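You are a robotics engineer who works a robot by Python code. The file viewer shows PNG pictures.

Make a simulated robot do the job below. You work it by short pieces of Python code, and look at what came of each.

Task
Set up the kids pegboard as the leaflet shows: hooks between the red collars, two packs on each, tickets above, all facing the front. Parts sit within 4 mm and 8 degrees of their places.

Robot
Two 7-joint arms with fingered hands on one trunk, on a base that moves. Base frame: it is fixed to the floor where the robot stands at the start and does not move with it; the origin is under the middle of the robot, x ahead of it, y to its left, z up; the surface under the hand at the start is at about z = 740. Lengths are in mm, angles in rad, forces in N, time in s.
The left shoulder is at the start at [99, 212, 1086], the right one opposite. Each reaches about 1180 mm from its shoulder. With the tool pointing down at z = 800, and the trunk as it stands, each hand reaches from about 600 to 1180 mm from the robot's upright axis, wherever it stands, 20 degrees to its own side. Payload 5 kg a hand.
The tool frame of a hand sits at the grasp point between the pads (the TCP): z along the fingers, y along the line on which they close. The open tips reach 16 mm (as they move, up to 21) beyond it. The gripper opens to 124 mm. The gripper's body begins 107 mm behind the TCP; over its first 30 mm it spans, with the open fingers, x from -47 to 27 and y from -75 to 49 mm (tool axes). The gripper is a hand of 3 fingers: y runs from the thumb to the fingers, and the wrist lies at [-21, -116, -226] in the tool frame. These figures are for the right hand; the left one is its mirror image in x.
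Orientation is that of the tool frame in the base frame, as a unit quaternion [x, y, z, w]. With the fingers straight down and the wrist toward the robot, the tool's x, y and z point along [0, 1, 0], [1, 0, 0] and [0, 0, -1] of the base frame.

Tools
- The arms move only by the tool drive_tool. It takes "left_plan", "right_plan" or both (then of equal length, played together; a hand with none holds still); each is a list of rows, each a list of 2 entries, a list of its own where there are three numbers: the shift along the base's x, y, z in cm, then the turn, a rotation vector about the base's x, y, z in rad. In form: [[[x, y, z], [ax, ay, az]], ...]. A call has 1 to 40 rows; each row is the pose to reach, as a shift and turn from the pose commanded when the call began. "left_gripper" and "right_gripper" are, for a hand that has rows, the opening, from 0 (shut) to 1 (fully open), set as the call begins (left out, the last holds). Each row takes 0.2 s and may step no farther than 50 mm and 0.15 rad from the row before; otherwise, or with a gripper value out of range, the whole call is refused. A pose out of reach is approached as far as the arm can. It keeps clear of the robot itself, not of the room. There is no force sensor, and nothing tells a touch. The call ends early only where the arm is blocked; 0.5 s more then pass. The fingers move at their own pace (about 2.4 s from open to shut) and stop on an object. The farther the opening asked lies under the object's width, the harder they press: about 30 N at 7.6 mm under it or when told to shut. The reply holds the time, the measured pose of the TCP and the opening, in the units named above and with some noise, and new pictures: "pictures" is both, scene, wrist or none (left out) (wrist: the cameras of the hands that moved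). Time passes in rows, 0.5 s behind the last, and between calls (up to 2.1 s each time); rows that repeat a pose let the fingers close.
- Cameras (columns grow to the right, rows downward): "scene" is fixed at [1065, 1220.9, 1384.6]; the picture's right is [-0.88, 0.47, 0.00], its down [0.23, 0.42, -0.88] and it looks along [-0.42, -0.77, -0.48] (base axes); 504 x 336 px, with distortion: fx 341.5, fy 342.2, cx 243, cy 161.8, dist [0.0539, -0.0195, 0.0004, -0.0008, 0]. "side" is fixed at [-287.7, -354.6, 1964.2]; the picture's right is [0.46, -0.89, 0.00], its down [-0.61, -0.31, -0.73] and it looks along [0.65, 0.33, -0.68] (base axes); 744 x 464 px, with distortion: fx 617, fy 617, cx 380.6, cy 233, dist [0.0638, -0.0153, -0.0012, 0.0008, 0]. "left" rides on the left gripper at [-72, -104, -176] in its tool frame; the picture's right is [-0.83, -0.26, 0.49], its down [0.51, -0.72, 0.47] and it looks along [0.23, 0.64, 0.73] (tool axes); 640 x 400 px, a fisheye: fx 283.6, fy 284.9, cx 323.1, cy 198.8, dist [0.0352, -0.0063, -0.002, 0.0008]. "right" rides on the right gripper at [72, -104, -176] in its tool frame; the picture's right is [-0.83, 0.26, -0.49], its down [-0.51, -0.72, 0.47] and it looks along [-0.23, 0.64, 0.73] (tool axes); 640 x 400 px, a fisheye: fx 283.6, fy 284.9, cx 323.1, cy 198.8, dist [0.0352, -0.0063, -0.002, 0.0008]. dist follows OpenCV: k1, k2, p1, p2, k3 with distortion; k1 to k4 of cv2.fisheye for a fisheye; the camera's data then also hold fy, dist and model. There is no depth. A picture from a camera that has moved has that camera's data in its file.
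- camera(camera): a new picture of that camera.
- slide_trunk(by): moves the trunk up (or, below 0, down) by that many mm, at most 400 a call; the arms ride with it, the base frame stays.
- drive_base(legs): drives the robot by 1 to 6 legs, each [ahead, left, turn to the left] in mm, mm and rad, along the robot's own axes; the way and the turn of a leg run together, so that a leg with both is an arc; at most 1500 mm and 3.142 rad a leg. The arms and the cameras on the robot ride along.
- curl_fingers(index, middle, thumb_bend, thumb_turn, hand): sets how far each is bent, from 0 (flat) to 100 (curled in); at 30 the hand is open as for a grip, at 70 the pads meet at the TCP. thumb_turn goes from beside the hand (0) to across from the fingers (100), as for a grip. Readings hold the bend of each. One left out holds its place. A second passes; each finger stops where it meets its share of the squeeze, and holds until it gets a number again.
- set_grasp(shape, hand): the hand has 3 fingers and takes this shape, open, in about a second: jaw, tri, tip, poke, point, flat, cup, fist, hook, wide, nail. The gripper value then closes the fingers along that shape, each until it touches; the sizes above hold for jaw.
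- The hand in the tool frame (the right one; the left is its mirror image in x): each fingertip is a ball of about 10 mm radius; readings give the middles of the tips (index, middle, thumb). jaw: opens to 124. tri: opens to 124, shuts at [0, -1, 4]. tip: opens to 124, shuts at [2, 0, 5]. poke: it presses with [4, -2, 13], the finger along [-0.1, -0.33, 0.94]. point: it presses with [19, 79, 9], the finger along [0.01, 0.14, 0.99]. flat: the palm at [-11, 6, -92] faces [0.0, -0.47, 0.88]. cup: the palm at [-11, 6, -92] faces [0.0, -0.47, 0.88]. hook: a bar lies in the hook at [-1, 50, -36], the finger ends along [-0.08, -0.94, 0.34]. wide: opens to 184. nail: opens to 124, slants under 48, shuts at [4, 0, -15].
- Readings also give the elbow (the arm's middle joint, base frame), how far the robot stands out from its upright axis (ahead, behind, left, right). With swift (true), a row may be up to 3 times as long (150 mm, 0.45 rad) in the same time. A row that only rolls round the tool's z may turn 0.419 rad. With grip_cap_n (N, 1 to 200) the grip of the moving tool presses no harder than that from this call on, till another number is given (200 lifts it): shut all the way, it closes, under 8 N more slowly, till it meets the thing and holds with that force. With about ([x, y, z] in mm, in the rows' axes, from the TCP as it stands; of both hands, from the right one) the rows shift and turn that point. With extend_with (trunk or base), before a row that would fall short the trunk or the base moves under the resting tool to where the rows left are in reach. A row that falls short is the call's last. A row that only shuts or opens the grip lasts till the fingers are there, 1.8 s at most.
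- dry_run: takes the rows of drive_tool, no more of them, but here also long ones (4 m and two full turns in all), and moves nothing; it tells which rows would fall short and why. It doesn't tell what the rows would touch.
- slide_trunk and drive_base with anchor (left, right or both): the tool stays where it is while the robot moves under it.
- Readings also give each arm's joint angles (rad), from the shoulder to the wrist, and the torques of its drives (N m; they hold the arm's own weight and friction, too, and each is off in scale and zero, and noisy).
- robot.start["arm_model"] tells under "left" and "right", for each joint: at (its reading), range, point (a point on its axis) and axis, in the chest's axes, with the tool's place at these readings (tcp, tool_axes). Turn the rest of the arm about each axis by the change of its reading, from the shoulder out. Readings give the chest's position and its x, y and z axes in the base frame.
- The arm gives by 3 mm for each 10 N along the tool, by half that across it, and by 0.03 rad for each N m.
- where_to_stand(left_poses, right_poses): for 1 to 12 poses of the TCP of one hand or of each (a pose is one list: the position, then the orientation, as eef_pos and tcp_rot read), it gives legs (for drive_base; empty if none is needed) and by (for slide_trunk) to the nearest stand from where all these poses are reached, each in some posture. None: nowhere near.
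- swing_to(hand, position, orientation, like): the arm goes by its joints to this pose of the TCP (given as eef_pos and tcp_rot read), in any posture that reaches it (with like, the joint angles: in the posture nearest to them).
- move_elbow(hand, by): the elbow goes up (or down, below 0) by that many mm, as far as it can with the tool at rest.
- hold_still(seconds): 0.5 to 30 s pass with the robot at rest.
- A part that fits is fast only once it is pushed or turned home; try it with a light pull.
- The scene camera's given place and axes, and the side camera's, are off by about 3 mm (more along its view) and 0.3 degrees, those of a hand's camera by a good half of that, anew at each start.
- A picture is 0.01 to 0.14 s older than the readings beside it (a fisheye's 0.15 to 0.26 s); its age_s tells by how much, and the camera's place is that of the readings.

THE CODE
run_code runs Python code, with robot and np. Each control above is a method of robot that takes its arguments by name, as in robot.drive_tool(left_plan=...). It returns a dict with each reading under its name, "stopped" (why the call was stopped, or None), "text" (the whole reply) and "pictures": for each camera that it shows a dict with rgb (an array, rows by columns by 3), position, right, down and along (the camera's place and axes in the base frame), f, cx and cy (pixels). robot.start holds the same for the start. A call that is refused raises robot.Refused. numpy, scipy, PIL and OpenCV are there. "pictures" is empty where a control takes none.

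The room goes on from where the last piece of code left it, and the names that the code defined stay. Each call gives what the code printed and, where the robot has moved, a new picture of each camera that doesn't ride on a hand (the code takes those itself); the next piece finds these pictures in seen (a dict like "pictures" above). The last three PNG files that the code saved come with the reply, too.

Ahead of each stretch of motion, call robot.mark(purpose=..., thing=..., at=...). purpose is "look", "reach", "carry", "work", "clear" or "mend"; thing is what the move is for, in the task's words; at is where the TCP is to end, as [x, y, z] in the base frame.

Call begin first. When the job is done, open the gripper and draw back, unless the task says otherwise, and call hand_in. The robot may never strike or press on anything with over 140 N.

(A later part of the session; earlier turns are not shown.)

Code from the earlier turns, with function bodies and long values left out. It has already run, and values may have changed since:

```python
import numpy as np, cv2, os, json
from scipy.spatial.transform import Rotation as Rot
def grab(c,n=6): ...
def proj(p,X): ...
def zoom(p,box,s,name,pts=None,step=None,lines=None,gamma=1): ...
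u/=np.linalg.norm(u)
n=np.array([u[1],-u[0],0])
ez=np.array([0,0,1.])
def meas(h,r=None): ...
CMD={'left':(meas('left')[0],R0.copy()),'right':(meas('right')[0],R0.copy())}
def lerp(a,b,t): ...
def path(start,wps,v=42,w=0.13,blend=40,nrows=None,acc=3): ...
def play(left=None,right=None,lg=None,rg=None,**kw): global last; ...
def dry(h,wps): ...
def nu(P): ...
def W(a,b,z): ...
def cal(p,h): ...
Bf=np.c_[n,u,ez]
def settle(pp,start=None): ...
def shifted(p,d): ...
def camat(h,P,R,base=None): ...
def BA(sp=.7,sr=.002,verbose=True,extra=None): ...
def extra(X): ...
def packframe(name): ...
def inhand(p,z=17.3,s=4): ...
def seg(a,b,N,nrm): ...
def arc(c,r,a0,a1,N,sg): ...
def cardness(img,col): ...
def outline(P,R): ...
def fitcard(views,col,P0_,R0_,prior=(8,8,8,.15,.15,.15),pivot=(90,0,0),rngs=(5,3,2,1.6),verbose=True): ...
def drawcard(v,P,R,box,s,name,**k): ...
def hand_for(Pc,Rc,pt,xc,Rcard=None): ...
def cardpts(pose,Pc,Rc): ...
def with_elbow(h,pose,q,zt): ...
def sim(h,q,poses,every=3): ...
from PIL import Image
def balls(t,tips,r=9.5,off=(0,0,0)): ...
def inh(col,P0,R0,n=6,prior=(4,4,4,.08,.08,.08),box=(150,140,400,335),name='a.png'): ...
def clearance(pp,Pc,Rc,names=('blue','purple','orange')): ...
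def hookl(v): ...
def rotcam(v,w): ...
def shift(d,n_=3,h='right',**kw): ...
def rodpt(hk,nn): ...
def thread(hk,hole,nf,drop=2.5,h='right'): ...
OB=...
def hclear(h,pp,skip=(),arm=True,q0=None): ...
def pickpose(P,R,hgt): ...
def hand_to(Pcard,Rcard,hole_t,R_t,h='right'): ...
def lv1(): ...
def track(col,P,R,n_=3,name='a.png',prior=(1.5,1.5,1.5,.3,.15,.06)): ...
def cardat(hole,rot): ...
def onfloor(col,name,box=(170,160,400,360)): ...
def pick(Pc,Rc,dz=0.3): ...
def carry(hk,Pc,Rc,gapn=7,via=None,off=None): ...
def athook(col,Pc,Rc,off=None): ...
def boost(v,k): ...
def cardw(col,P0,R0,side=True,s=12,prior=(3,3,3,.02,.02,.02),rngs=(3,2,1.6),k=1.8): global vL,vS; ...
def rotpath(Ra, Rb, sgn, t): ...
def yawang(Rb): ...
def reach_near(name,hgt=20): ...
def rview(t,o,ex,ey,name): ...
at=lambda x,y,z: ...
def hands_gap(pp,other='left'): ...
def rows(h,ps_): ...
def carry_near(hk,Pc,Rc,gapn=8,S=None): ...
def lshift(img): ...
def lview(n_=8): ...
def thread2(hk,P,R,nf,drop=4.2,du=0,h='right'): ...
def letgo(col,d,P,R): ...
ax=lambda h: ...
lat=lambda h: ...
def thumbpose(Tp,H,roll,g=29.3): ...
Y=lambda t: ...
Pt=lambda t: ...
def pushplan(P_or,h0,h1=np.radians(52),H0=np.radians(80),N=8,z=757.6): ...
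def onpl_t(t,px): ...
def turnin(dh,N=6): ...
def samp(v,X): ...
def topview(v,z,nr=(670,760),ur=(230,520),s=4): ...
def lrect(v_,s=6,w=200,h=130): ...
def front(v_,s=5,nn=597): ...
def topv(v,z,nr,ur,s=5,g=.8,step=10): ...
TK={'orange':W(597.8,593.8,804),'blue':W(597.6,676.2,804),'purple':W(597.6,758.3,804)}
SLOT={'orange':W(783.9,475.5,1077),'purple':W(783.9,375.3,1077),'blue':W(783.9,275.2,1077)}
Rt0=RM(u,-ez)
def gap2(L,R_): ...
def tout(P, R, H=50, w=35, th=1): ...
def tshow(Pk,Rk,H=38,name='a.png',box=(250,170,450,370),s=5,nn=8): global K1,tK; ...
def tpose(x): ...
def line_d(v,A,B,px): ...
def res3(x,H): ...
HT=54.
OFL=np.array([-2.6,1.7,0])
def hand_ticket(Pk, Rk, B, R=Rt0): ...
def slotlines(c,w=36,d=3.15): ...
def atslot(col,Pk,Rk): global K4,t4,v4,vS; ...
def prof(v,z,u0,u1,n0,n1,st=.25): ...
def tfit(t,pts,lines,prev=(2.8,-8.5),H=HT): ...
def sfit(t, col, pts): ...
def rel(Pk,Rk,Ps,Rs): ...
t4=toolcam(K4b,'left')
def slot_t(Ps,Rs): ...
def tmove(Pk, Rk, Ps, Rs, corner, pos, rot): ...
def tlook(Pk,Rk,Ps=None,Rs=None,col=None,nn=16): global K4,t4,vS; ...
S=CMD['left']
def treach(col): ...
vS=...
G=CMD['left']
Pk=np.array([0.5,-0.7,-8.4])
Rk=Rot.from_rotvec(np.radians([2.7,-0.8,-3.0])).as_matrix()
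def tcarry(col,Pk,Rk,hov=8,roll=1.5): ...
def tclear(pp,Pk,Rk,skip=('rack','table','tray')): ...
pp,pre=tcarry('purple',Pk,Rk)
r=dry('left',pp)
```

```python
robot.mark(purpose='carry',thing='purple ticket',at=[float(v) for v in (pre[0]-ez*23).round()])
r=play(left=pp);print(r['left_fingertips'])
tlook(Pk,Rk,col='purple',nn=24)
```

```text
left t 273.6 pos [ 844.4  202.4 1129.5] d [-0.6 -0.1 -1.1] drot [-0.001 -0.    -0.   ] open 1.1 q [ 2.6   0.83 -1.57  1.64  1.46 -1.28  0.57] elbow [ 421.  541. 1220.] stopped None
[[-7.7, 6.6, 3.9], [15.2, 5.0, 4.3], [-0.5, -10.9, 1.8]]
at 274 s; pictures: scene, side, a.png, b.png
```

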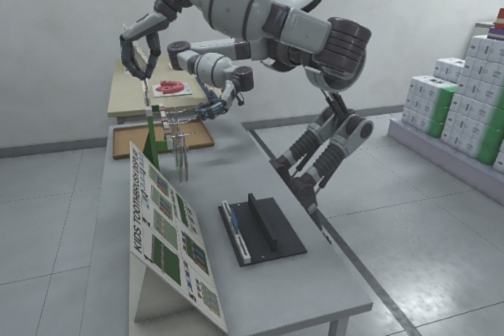

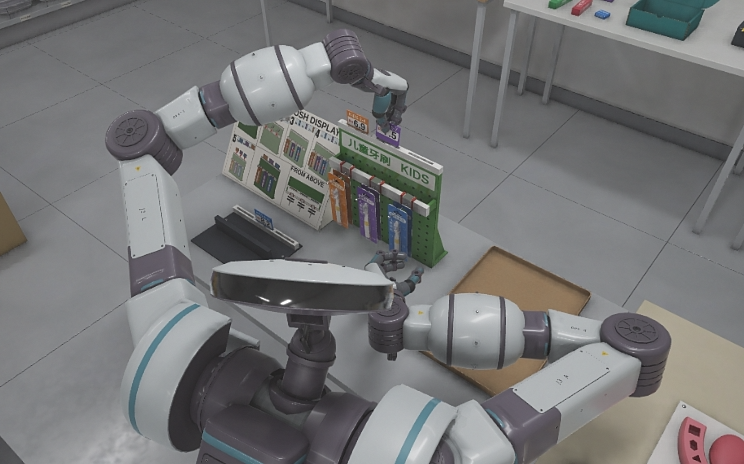

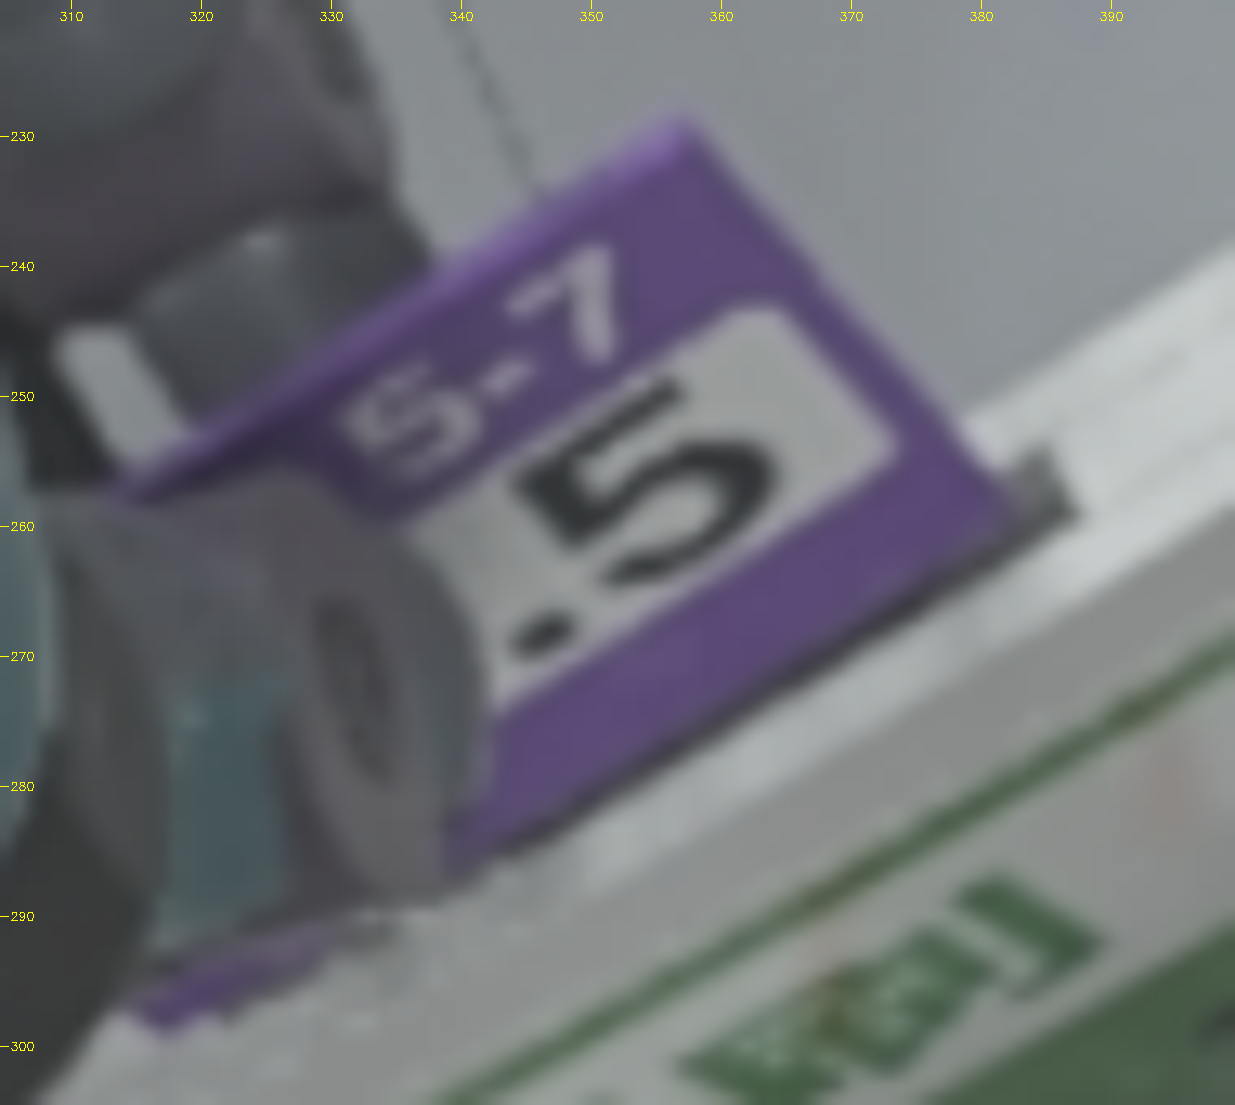

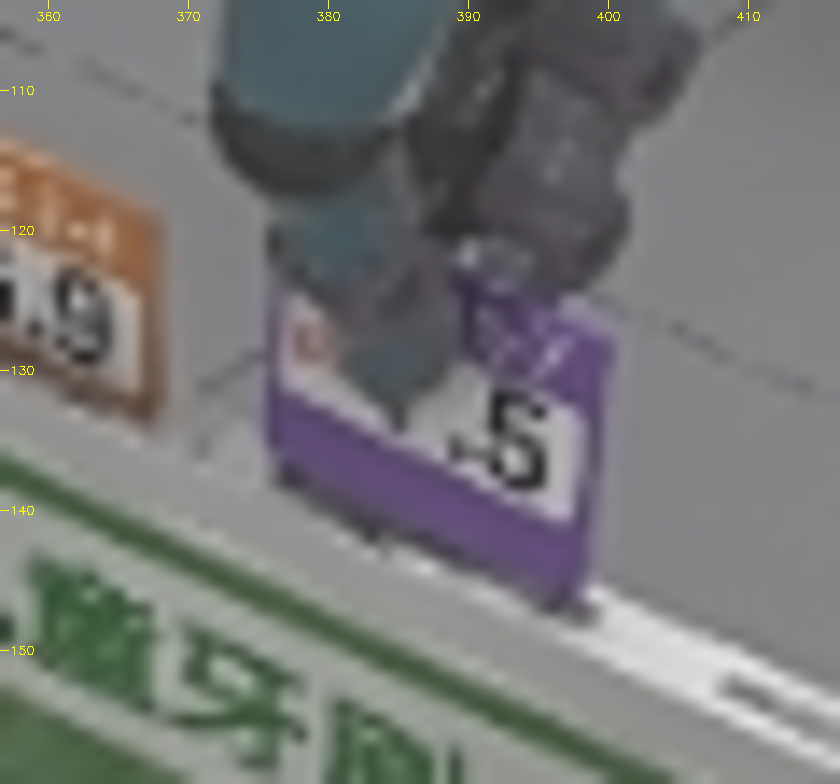

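```python
HT=55.
Pk,Rk=tfit(t4,{'tr':(357.7,230.5),'br':(382.7,259.0),'bl':(317.0,299.3)},[('top',(318,256.2)),('bot',(345,283.5))],prev=(.5,-8.8),H=HT)
Ps,Rs=sfit(t4,'purple',{'rb':(384.9,253.6),'rf':(387.8,259.4),'lf':(322.2,298.6)})
rel(Pk,Rk,Ps,Rs)
zoom(t4,(305,220,400,305),13,'a.png',lines=[proj(t4,L) for L in tout(Pk,Rk,HT)+slot_t(Ps,Rs)],gamma=.9)
def sideov(col):
    Rw_=Rt0@Rs.T@Rk;Pw_=SLOT[col]+Rt0@Rs.T@(Pk-Ps)
    c=proj(vS,SLOT[col][None])[0];zoom(vS,(c[0]-30,c[1]-38,c[0]+30,c[1]+18),14,'b.png',lines=[proj(vS,L) for L in tout(Pw_,Rw_,HT)+slotlines(SLOT[col])],gamma=.9)
sideov('purple')
v4=cal(K4,'left')
Image.fromarray(topv(v4,978.1,(655,760),(230,420),s=7,g=.8)).save('c.png')
```

```text
ticket [ 0.5 -0.8 -7.9] [ 4.3  1.4 -5.7] cost 2.12 bottom [ 1.6 -5.  47. ]
slot [-0.6 -2.  53. ] dx [-0.8  1.   0.5] -0.1 cost 0.61
 corner -35 [-32.8  -1.5  -3.7]
 corner 35 [37.  -4.8 -8.2]
 rot [ 1.5  3.6 -2.7]
at 274 s; pictures: a.png, b.png, c.png
```

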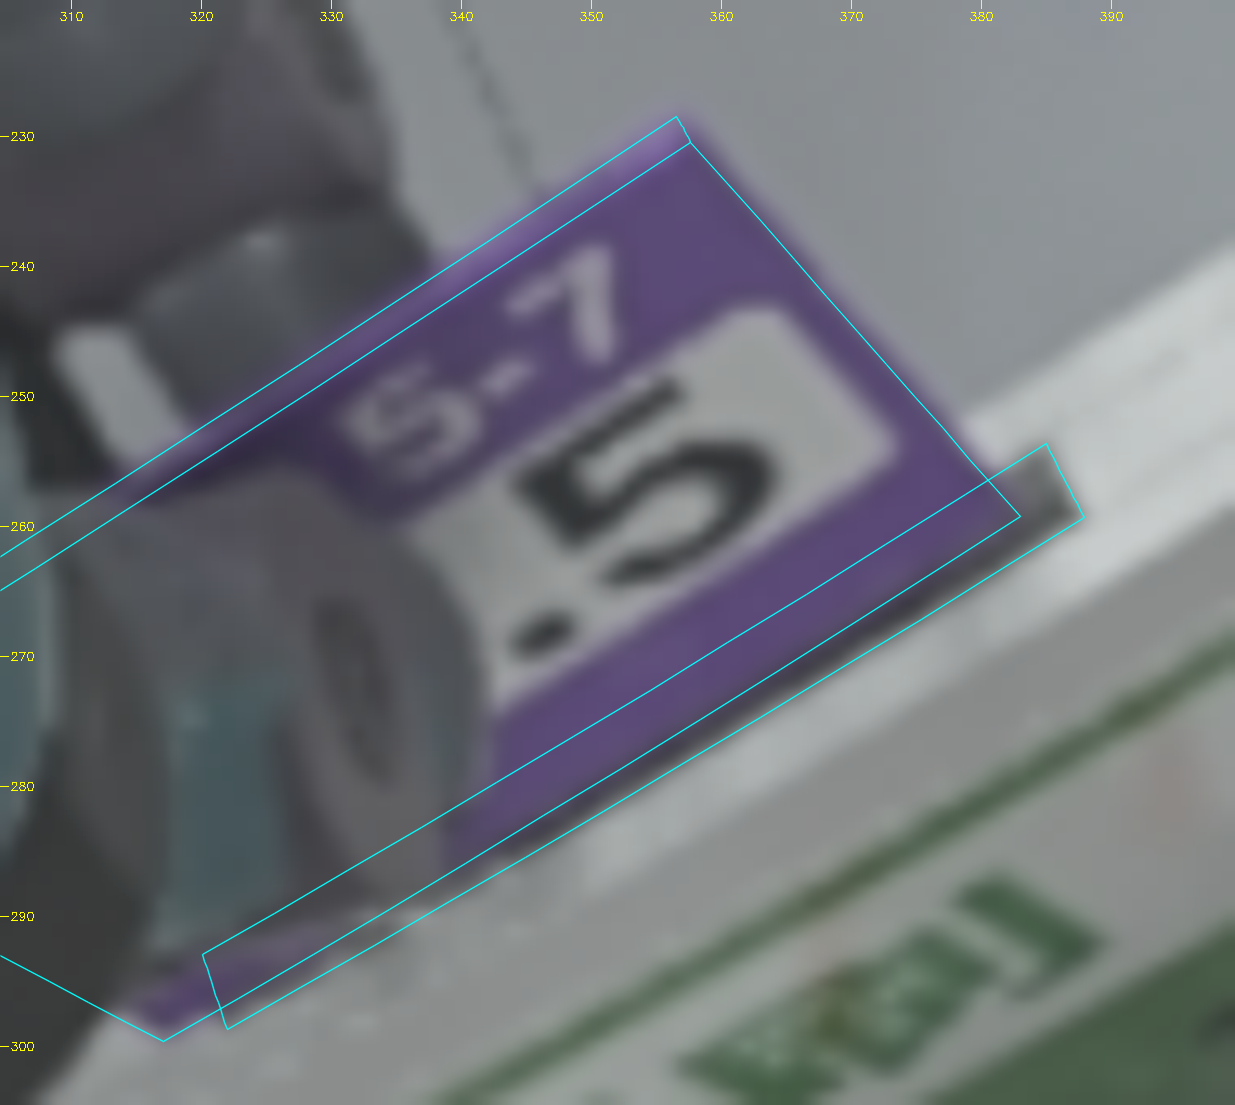

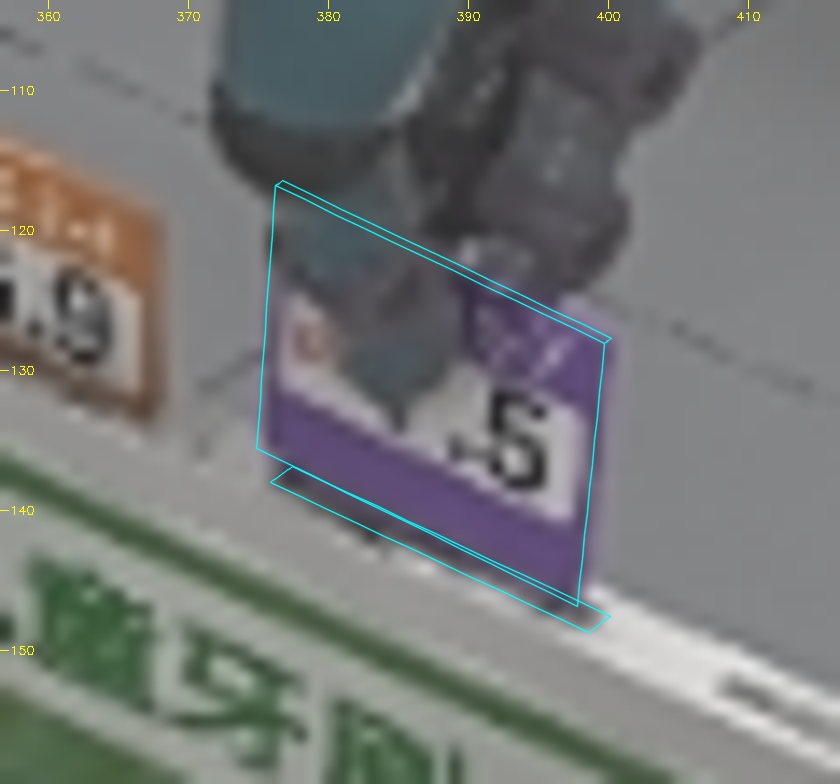

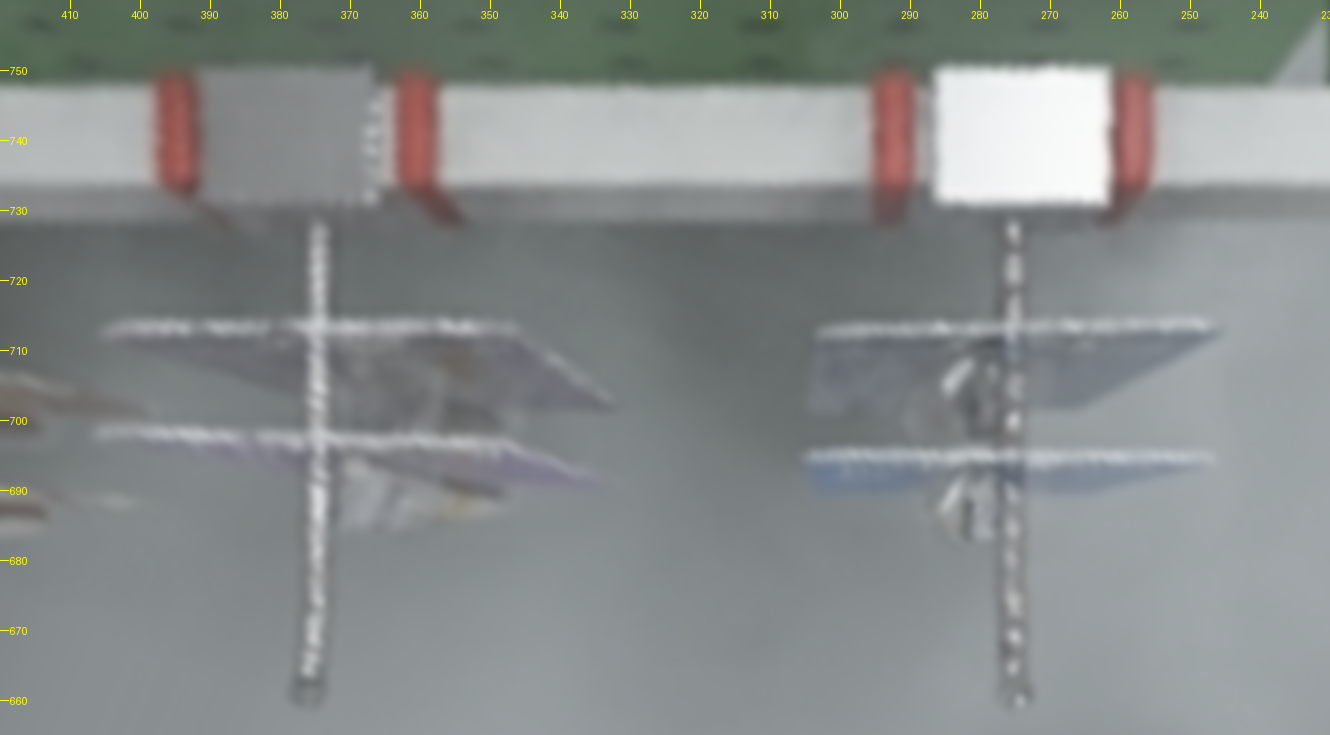

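```python
pp=[tmove(Pk,Rk,Ps,Rs,-35,p_,r_) for p_,r_ in [((-33.0,-.2,-3.2),(.8,3.3,-1.0)),((-33.5,.2,-.8),(.5,3.0,-.3)),((-34.5,.3,1.2),(.4,2.9,-.3)),((-35.4,.3,1.8),(.4,2.9,-.3)),((-35.5,.3,1.9),(.4,2.9,-.3))]]
for p_ in pp: print(nu(p_[0]))
r=play(left=pp);print(r['left_fingertips'])
tlook(Pk,Rk,col='purple')
zoom(t4,(305,220,400,305),13,'c.png',lines=[proj(t4,L) for L in tout(Pk,Rk,HT)],gamma=.9)
```

```text
[ 785.1  375.9 1129.9]
[ 785.7  375.6 1127.4]
[ 785.7  374.7 1125.3]
[ 785.7  373.8 1124.7]
[ 785.7  373.7 1124.6]
left t 274.9 pos [ 845.9  200.4 1124.8] d [-0.9  0.5  0.2] drot [-0.002  0.001  0.002] open 1.2 q [ 2.58  0.84 -1.56  1.64  1.48 -1.24  0.54] elbow [ 422.  545. 1210.] stopped None
[[-7.7, 6.6, 3.9], [15.2, 5.0, 4.3], [-0.5, -10.9, 1.8]]
at 275 s; pictures: scene, side, a.png, b.png, c.png
```

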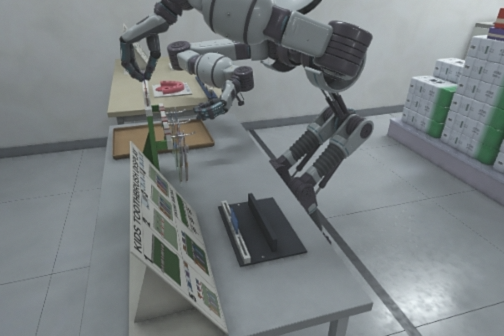

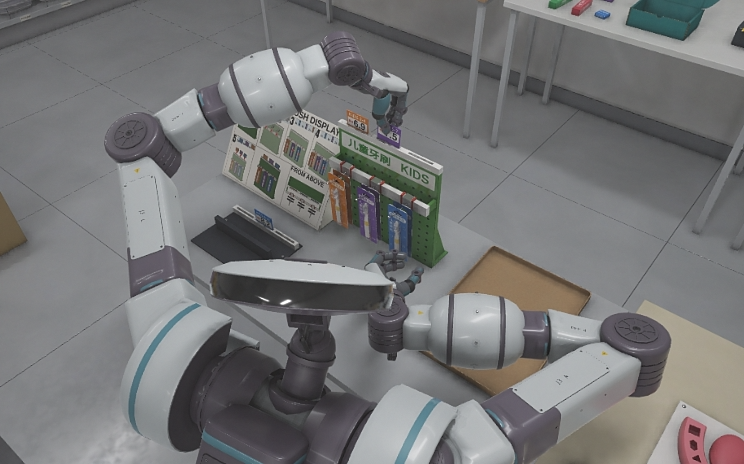

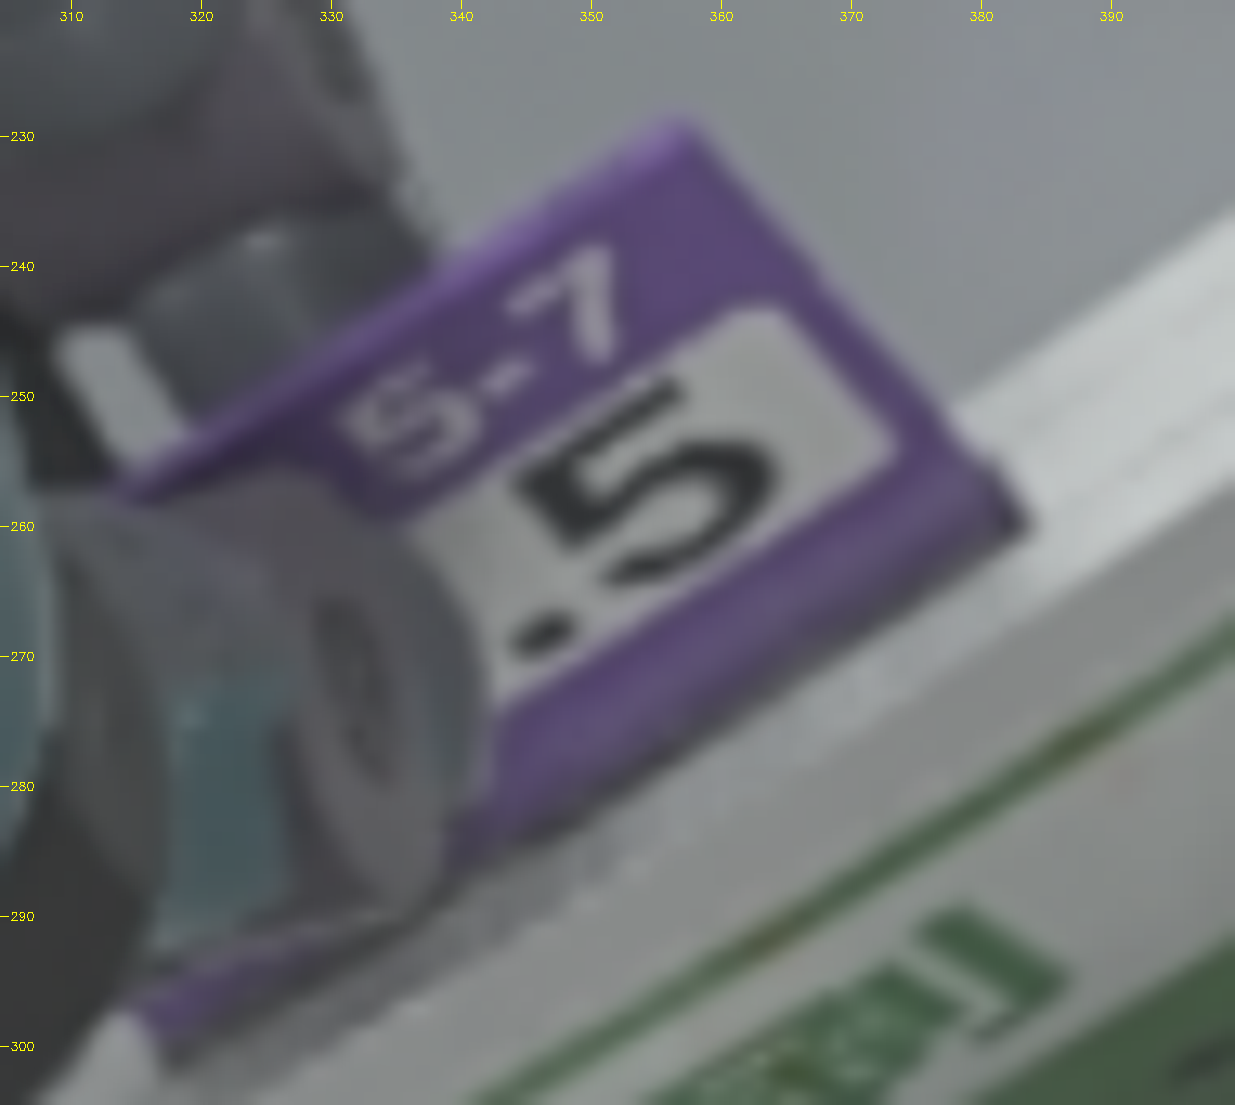

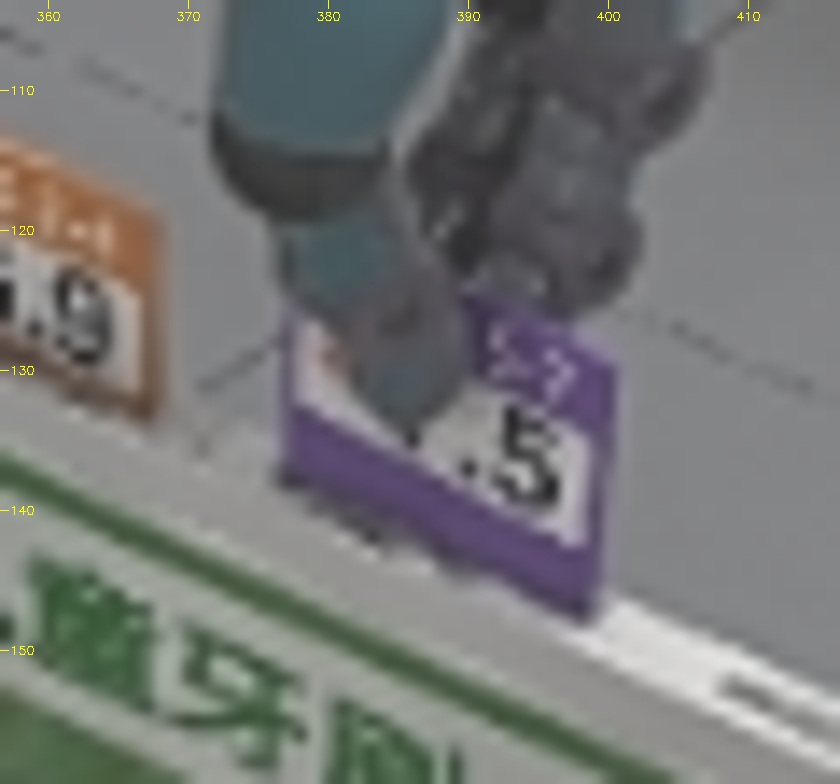

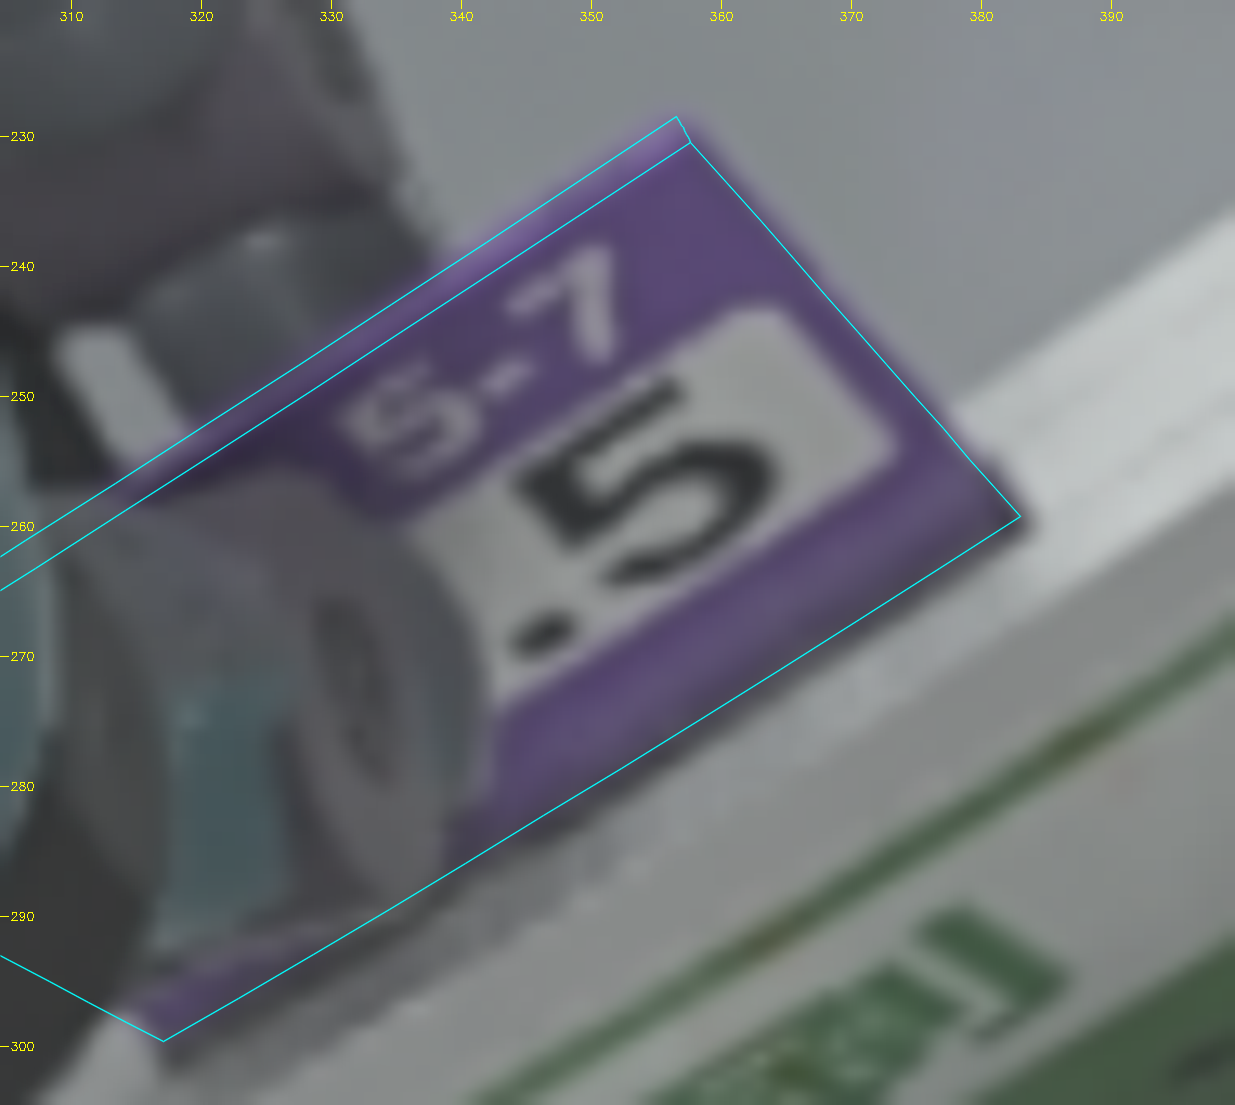

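```python
Ps,Rs=sfit(t4,'purple',{'rb':(381.0,254.3),'rf':(384.0,260.2),'lf':(317.4,302.4)})
rel(Pk,Rk,Ps,Rs)
def seat(Pk,Rk,Ps,Rs,depth=16.0):
    rr=np.degrees(Rot.from_matrix(Rs.T@Rk).as_rotvec());b=Rs.T@(Pk+Rk@[0,0,HT]-Ps)
    return [tmove(Pk,Rk,Ps,Rs,0,p_,r_) for p_,r_ in [((-.4,0,max(b[2]+1.2,.8)),(rr[0]*.5,rr[1]*.85,0)),((-.4,0,3.8),(0,rr[1]*.55,0)),((-.1,0,7.5),(0,rr[1]*.25,0)),((0,0,11.5),(0,.1,0)),((0,0,depth-1.6),(0,0,0)),((0,0,depth-.2),(0,0,0)),((0,0,depth),(0,0,0))]]
cs=[Rs.T@(Pk+Rk@[e,0,HT]-Ps) for e in (-35,35)]
if cs[1][0]<35.7 and abs(cs[1][1])<2:
    pp=seat(Pk,Rk,Ps,Rs)
    for p_ in pp: print(nu(p_[0]))
    robot.mark(purpose='work',thing='purple ticket',at=[float(v) for v in pp[-1][0].round()])
    r=play(left=pp);print(r['left_fingertips'],r['left_joint torques'])
    tlook(Pk,Rk,col='purple')
```

```text
slot [ 2.  -4.8 47.1] dx [-0.5  0.9 -0.5] -0.0 cost 0.51
 corner -35 [-35.3  -0.    1.6]
 corner 35 [34.6 -0.6 -1.9]
 rot [ 0.5  2.8 -0.4]
[ 785.8  374.  1123.5]
[ 785.6  374.7 1120.8]
[ 785.6  375.7 1117.1]
[ 785.6  376.3 1113.1]
[ 785.6  376.4 1110.2]
[ 785.6  376.4 1108.8]
[ 785.6  376.4 1108.6]
left t 276.5 pos [ 846.5  204.3 1110.1] d [-0.7  1.7  1.5] drot [-0.     0.001  0.005] open 0.7 q [ 2.55  0.87 -1.55  1.66  1.48 -1.2   0.54] elbow [ 415.  555. 1201.] stopped None
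[[-7.8, 7.3, 4.6], [15.2, 5.0, 4.3], [0.2, -10.5, 2.7]] [36.25, -5.57, 18.18, 0.14, -0.37, 1.04, 0.09]
at 277 s; pictures: scene, side, a.png, b.png
```

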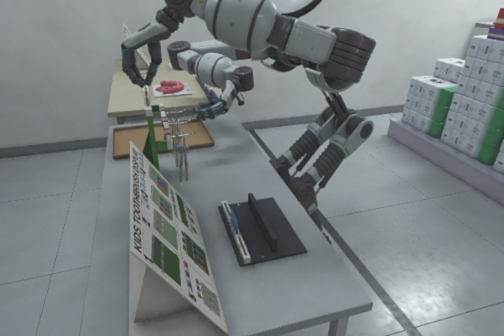

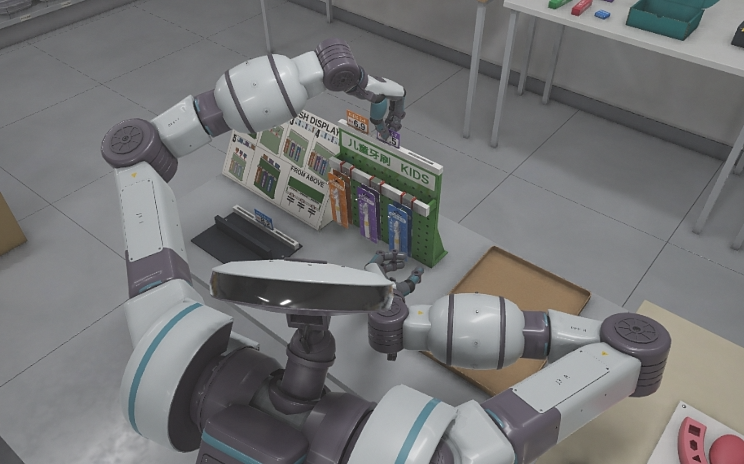

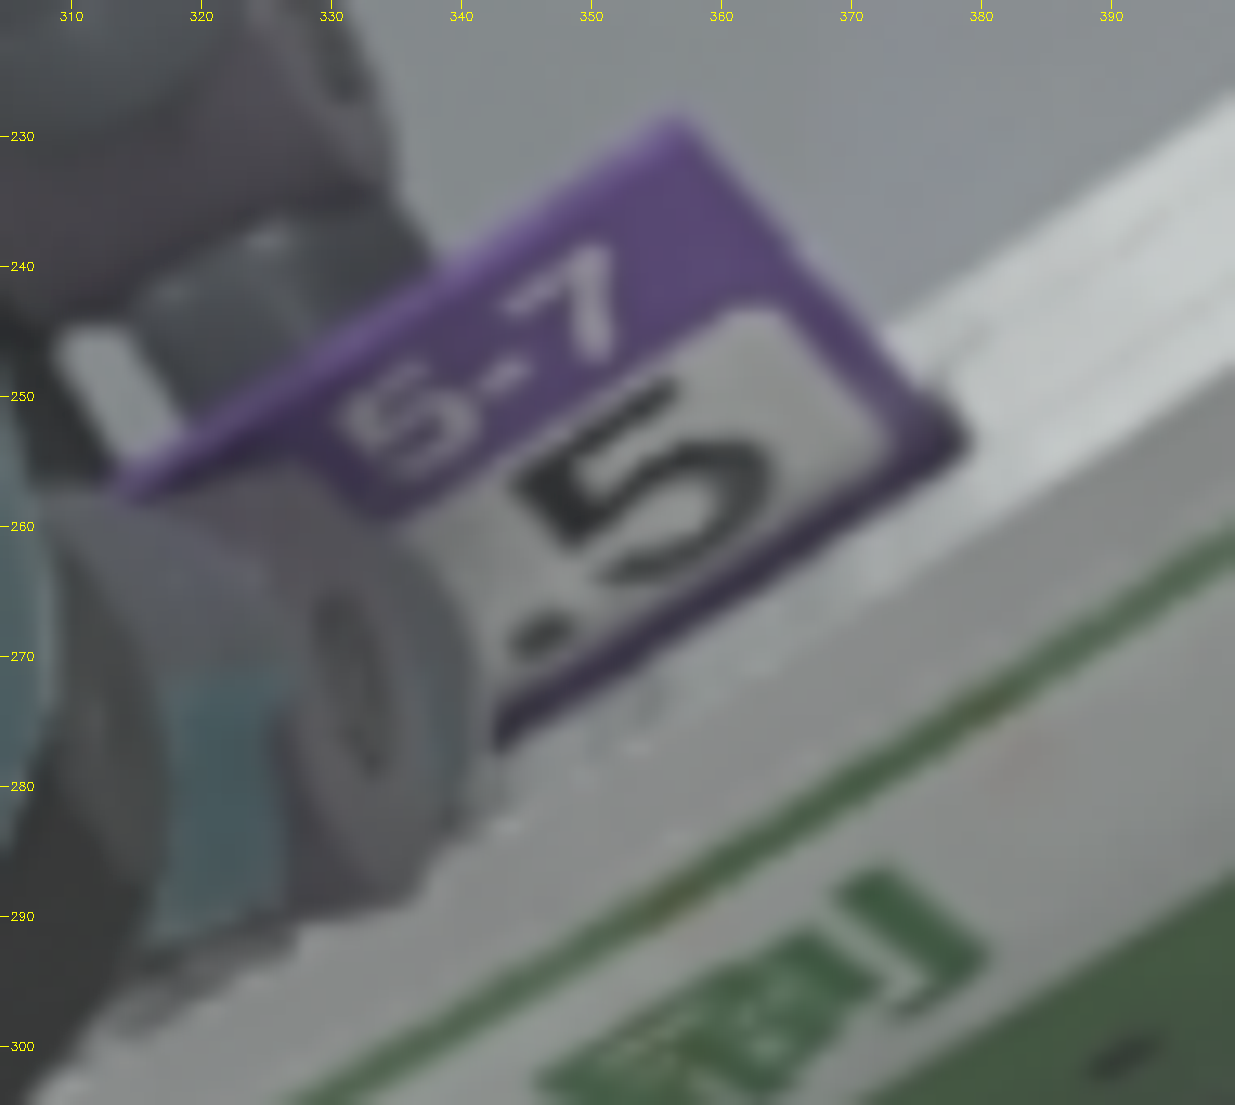

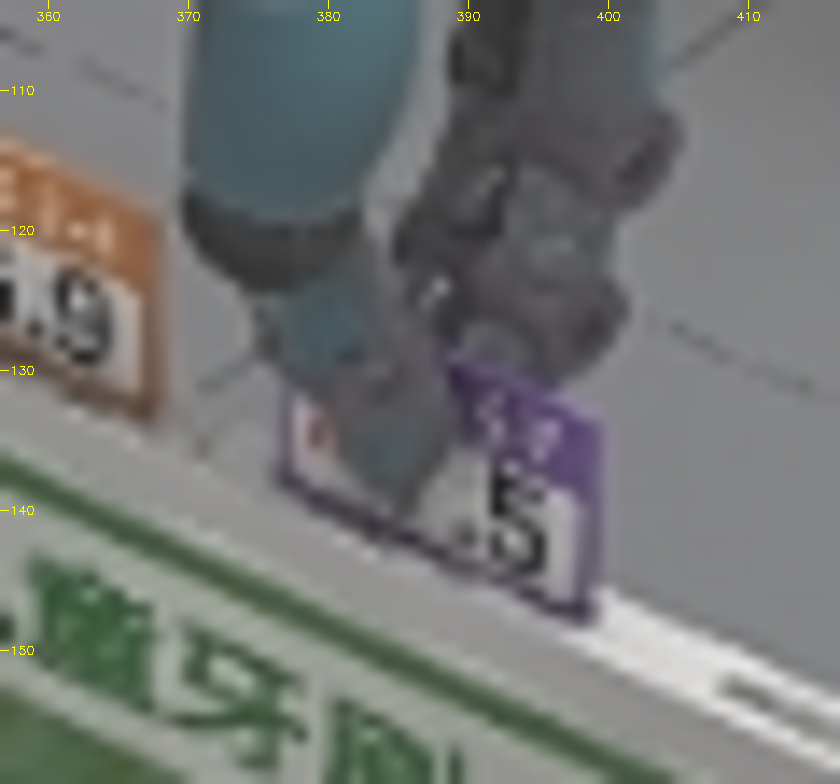

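```python
S=CMD['left'];OB['ticket purple']=((781,787),(340,411),(1077,1120))
pp,G=treach('blue');res_=hclear('left',pp[2:])[0];print(res_)
for p_ in pp: print(nu(p_[0]))
d_=dry('left',pp)
if 'every row' in d_['text'] and all(v[0]>12 for k,v in res_.items() if k!='rack'):
    robot.mark(purpose='clear',thing='purple ticket',at=[float(v) for v in (S[0]+ez*50).round()])
    r=play(left=[S],lg=0.18,grip_cap_n=11);print(r['left_fingertips'])
    if r['left_opening']>17:
        robot.mark(purpose='reach',thing='blue ticket',at=[float(v) for v in G[0].round()])
        r=play(left=pp)
        Ph,Rh=meas('left');Pk=Rh.T@(TK['blue']-Ph)-OFL;Rk=Rh.T@Rt0;print(Pk)
        tshow(Pk,Rk,name='c.png',box=(290,210,400,300),s=10)
        vS=cal(grab('side',16),'side');c=proj(vS,SLOT['purple'][None])[0]
        zoom(vS,(c[0]-50,c[1]-38,c[0]+30,c[1]+18),14,'b.png',lines=[proj(vS,L) for k in ('orange','purple') for L in tout(SLOT[k]+ez*41,Rt0,41)],gamma=.9)
```

```text
{'leaf': (39, 15, 'hand'), 'rack': (-12, 13, 'hand'), 'packs orange': (36, 6, 'hand'), 'ticket orange': (32, 1, 'hand'), 'ticket purple': (28, 0, 'hand')}
[ 785.6  376.4 1122.6]
[ 785.6  376.4 1146.6]
[ 771.1  383.6 1161.6]
[ 737.2  411.6 1156.3]
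[ 706.6  441.  1143.1]
[ 685.   470.6 1117.7]
[ 670.9  498.5 1085.8]
[ 659.9  525.3 1051.9]
[ 648.9  552.2 1017.9]
[637.9 579.  983.9]
[627.  605.9 949.9]
[616.  632.8 915.9]
[605.  659.5 881.8]
[598.  676.6 841.6]
[597.6 677.7 811.9]
[597.6 677.7 803. ]
[597.6 677.7 797.6]
[597.6 677.7 797. ]
every row is in reach
left fingertips at the last pose, as now bent (base frame): [[731.0, 528.0, 792.0], [734.0, 551.0, 793.0], [715.0, 540.0, 794.0]]
left t 277.9 pos [ 846.2  203.6 1108.2] d [-1.   1.  -0.4] drot [-0.001  0.003  0.005] open 23.7 q [ 2.55  0.87 -1.55  1.66  1.48 -1.2   0.54] elbow [ 413.  556. 1200.] stopped None
[[-7.9, 21.3, 4.9], [16.1, 20.1, 5.4], [0.1, -22.2, 3.1]]
left t 281.7 pos [726.6 538.5 796.5] d [-0.3  1.8 -0.5] drot [ 0.001 -0.002 -0.003] open 23.6 q [ 2.18  1.46 -1.68  1.76  1.46 -0.8   0.13] elbow [ 188.  683. 1080.] stopped None
[-0.56902675 -1.04643456 -7.5041329 ]
at 282 s; pictures: scene, side, c.png, b.png
```

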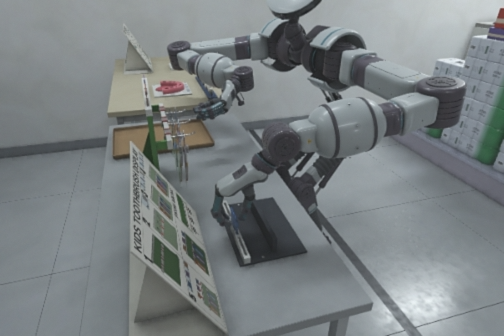

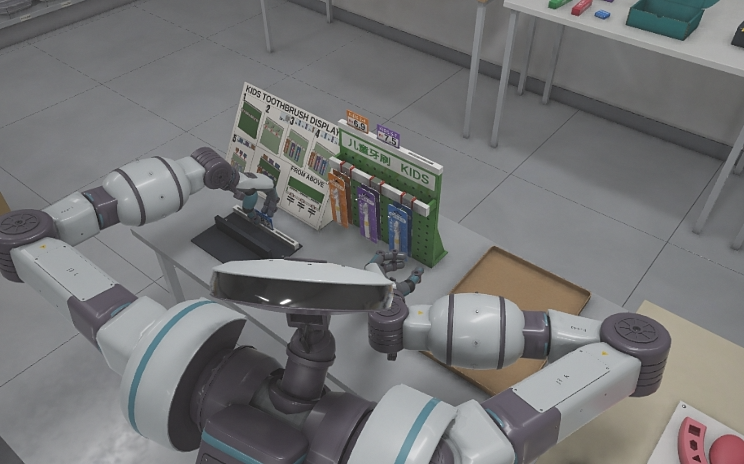

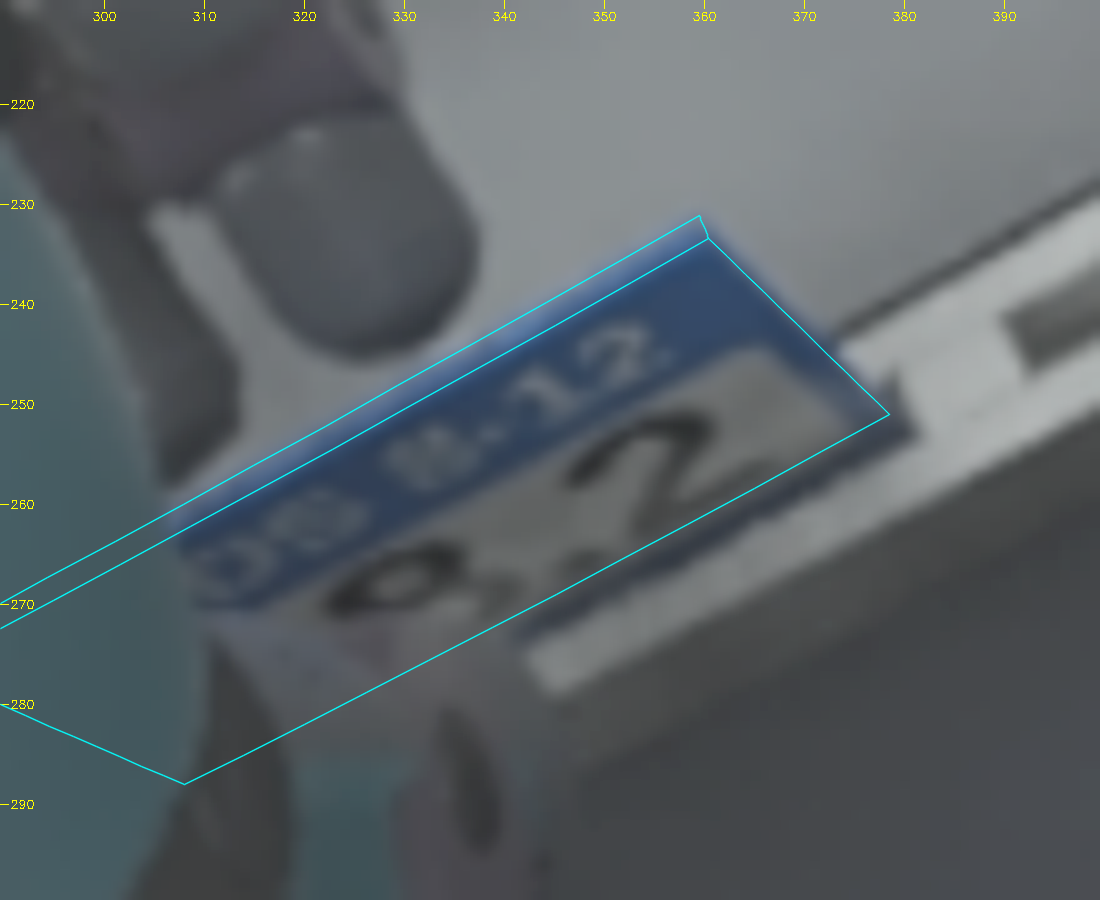

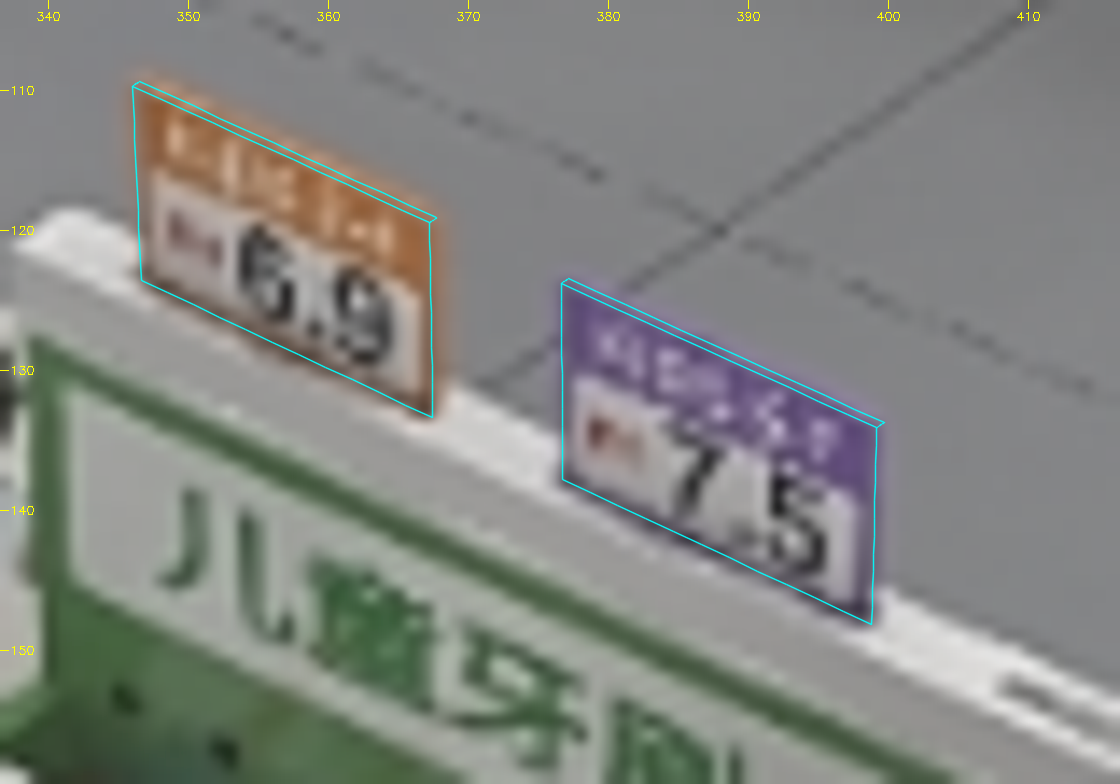

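```python
G=CMD['left']
r=play(left=[G],lg=0.0,grip_cap_n=11);print(r['left_fingertips'])
Pk=np.array([-0.5,-0.8,-7.8]);Rk=Rot.from_rotvec(np.radians([3.6,0.7,-4.7])).as_matrix()
pp,pre=tcarry('blue',Pk,Rk,hov=8,roll=2.2);a_=hclear('left',pp)[0];b_=tclear(pp,Pk,Rk);print(len(pp),a_,b_,min(gap2(p_,CMD['right']) for p_ in pp))
for p_ in pp: print(nu(p_[0]))
d_=dry('left',pp)
ok='every row' in d_['text'] and all(v[0]>15 for k,v in a_.items() if k!='rack') and all(v[0]>15 for k,v in b_.items() if k!='board') and r['left_opening']<5
print(ok)
if ok:
    robot.mark(purpose='carry',thing='blue ticket',at=[float(v) for v in (pre[0]-ez*23).round()])
    r=play(left=pp);print(r['left_fingertips'])
    tlook(Pk,Rk,col='blue',nn=24)
```

```text
left t 283.2 pos [726.5 538.3 796.9] d [-0.4  1.6 -0.1] drot [ 0.001 -0.002 -0.003] open 0.0 q [ 2.18  1.46 -1.68  1.76  1.46 -0.8   0.13] elbow [ 188.  683. 1080.] stopped None
[[-8.3, 6.8, 4.8], [16.0, 6.4, 4.8], [0.7, -12.1, 4.2]]
21 {'rack': (-12, 0, 'hand'), 'packs orange': (29, 8, 'hand'), 'ticket purple': (32, 15, 'hand')} {'board': (5, 19), 'hook orange': (21, 9), 'packs orange': (40, 9), 'ticket purple': (23, 16)} 240
[597.6 677.7 801. ]
[597.6 677.7 809. ]
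[597.6 677.7 823. ]
[597.6 677.7 844.6]
[601.  664.2 884.4]
[608.6 634.4 914.7]
[616.3 604.2 944.5]
[624.  574.  974.4]
[ 631.7  543.8 1004.2]
[ 639.5  513.6 1034. ]
[ 647.2  483.3 1063.9]
[ 654.9  453.1 1093.7]
[ 664.   422.3 1122.4]
[ 680.2  389.  1144.3]
[ 704.1  355.2 1156.1]
[ 733.1  323.5 1157.9]
[ 763.3  292.7 1156.8]
[ 781.3  276.1 1146.4]
[ 782.8  276.  1137.9]
[ 783.6  275.9 1132.8]
[ 783.7  275.9 1132.2]
every row is in reach
left fingertips at the last pose, as now bent (base frame): [[828.0, 96.0, 1127.0], [835.0, 119.0, 1128.0], [812.0, 109.0, 1127.0]]
True
left t 287.7 pos [ 824.   104.1 1131.5] d [-0.3 -0.7 -0.7] drot [-0.005 -0.001 -0.003] open 0.0 q [ 2.59  0.73 -1.54  1.7   1.42 -1.28  0.72] elbow [ 452.  500. 1235.] stopped None
[[-8.7, 6.9, 4.1], [16.2, 5.4, 3.9], [0.2, -10.6, 3.0]]
at 288 s; pictures: scene, side, a.png, b.png
```

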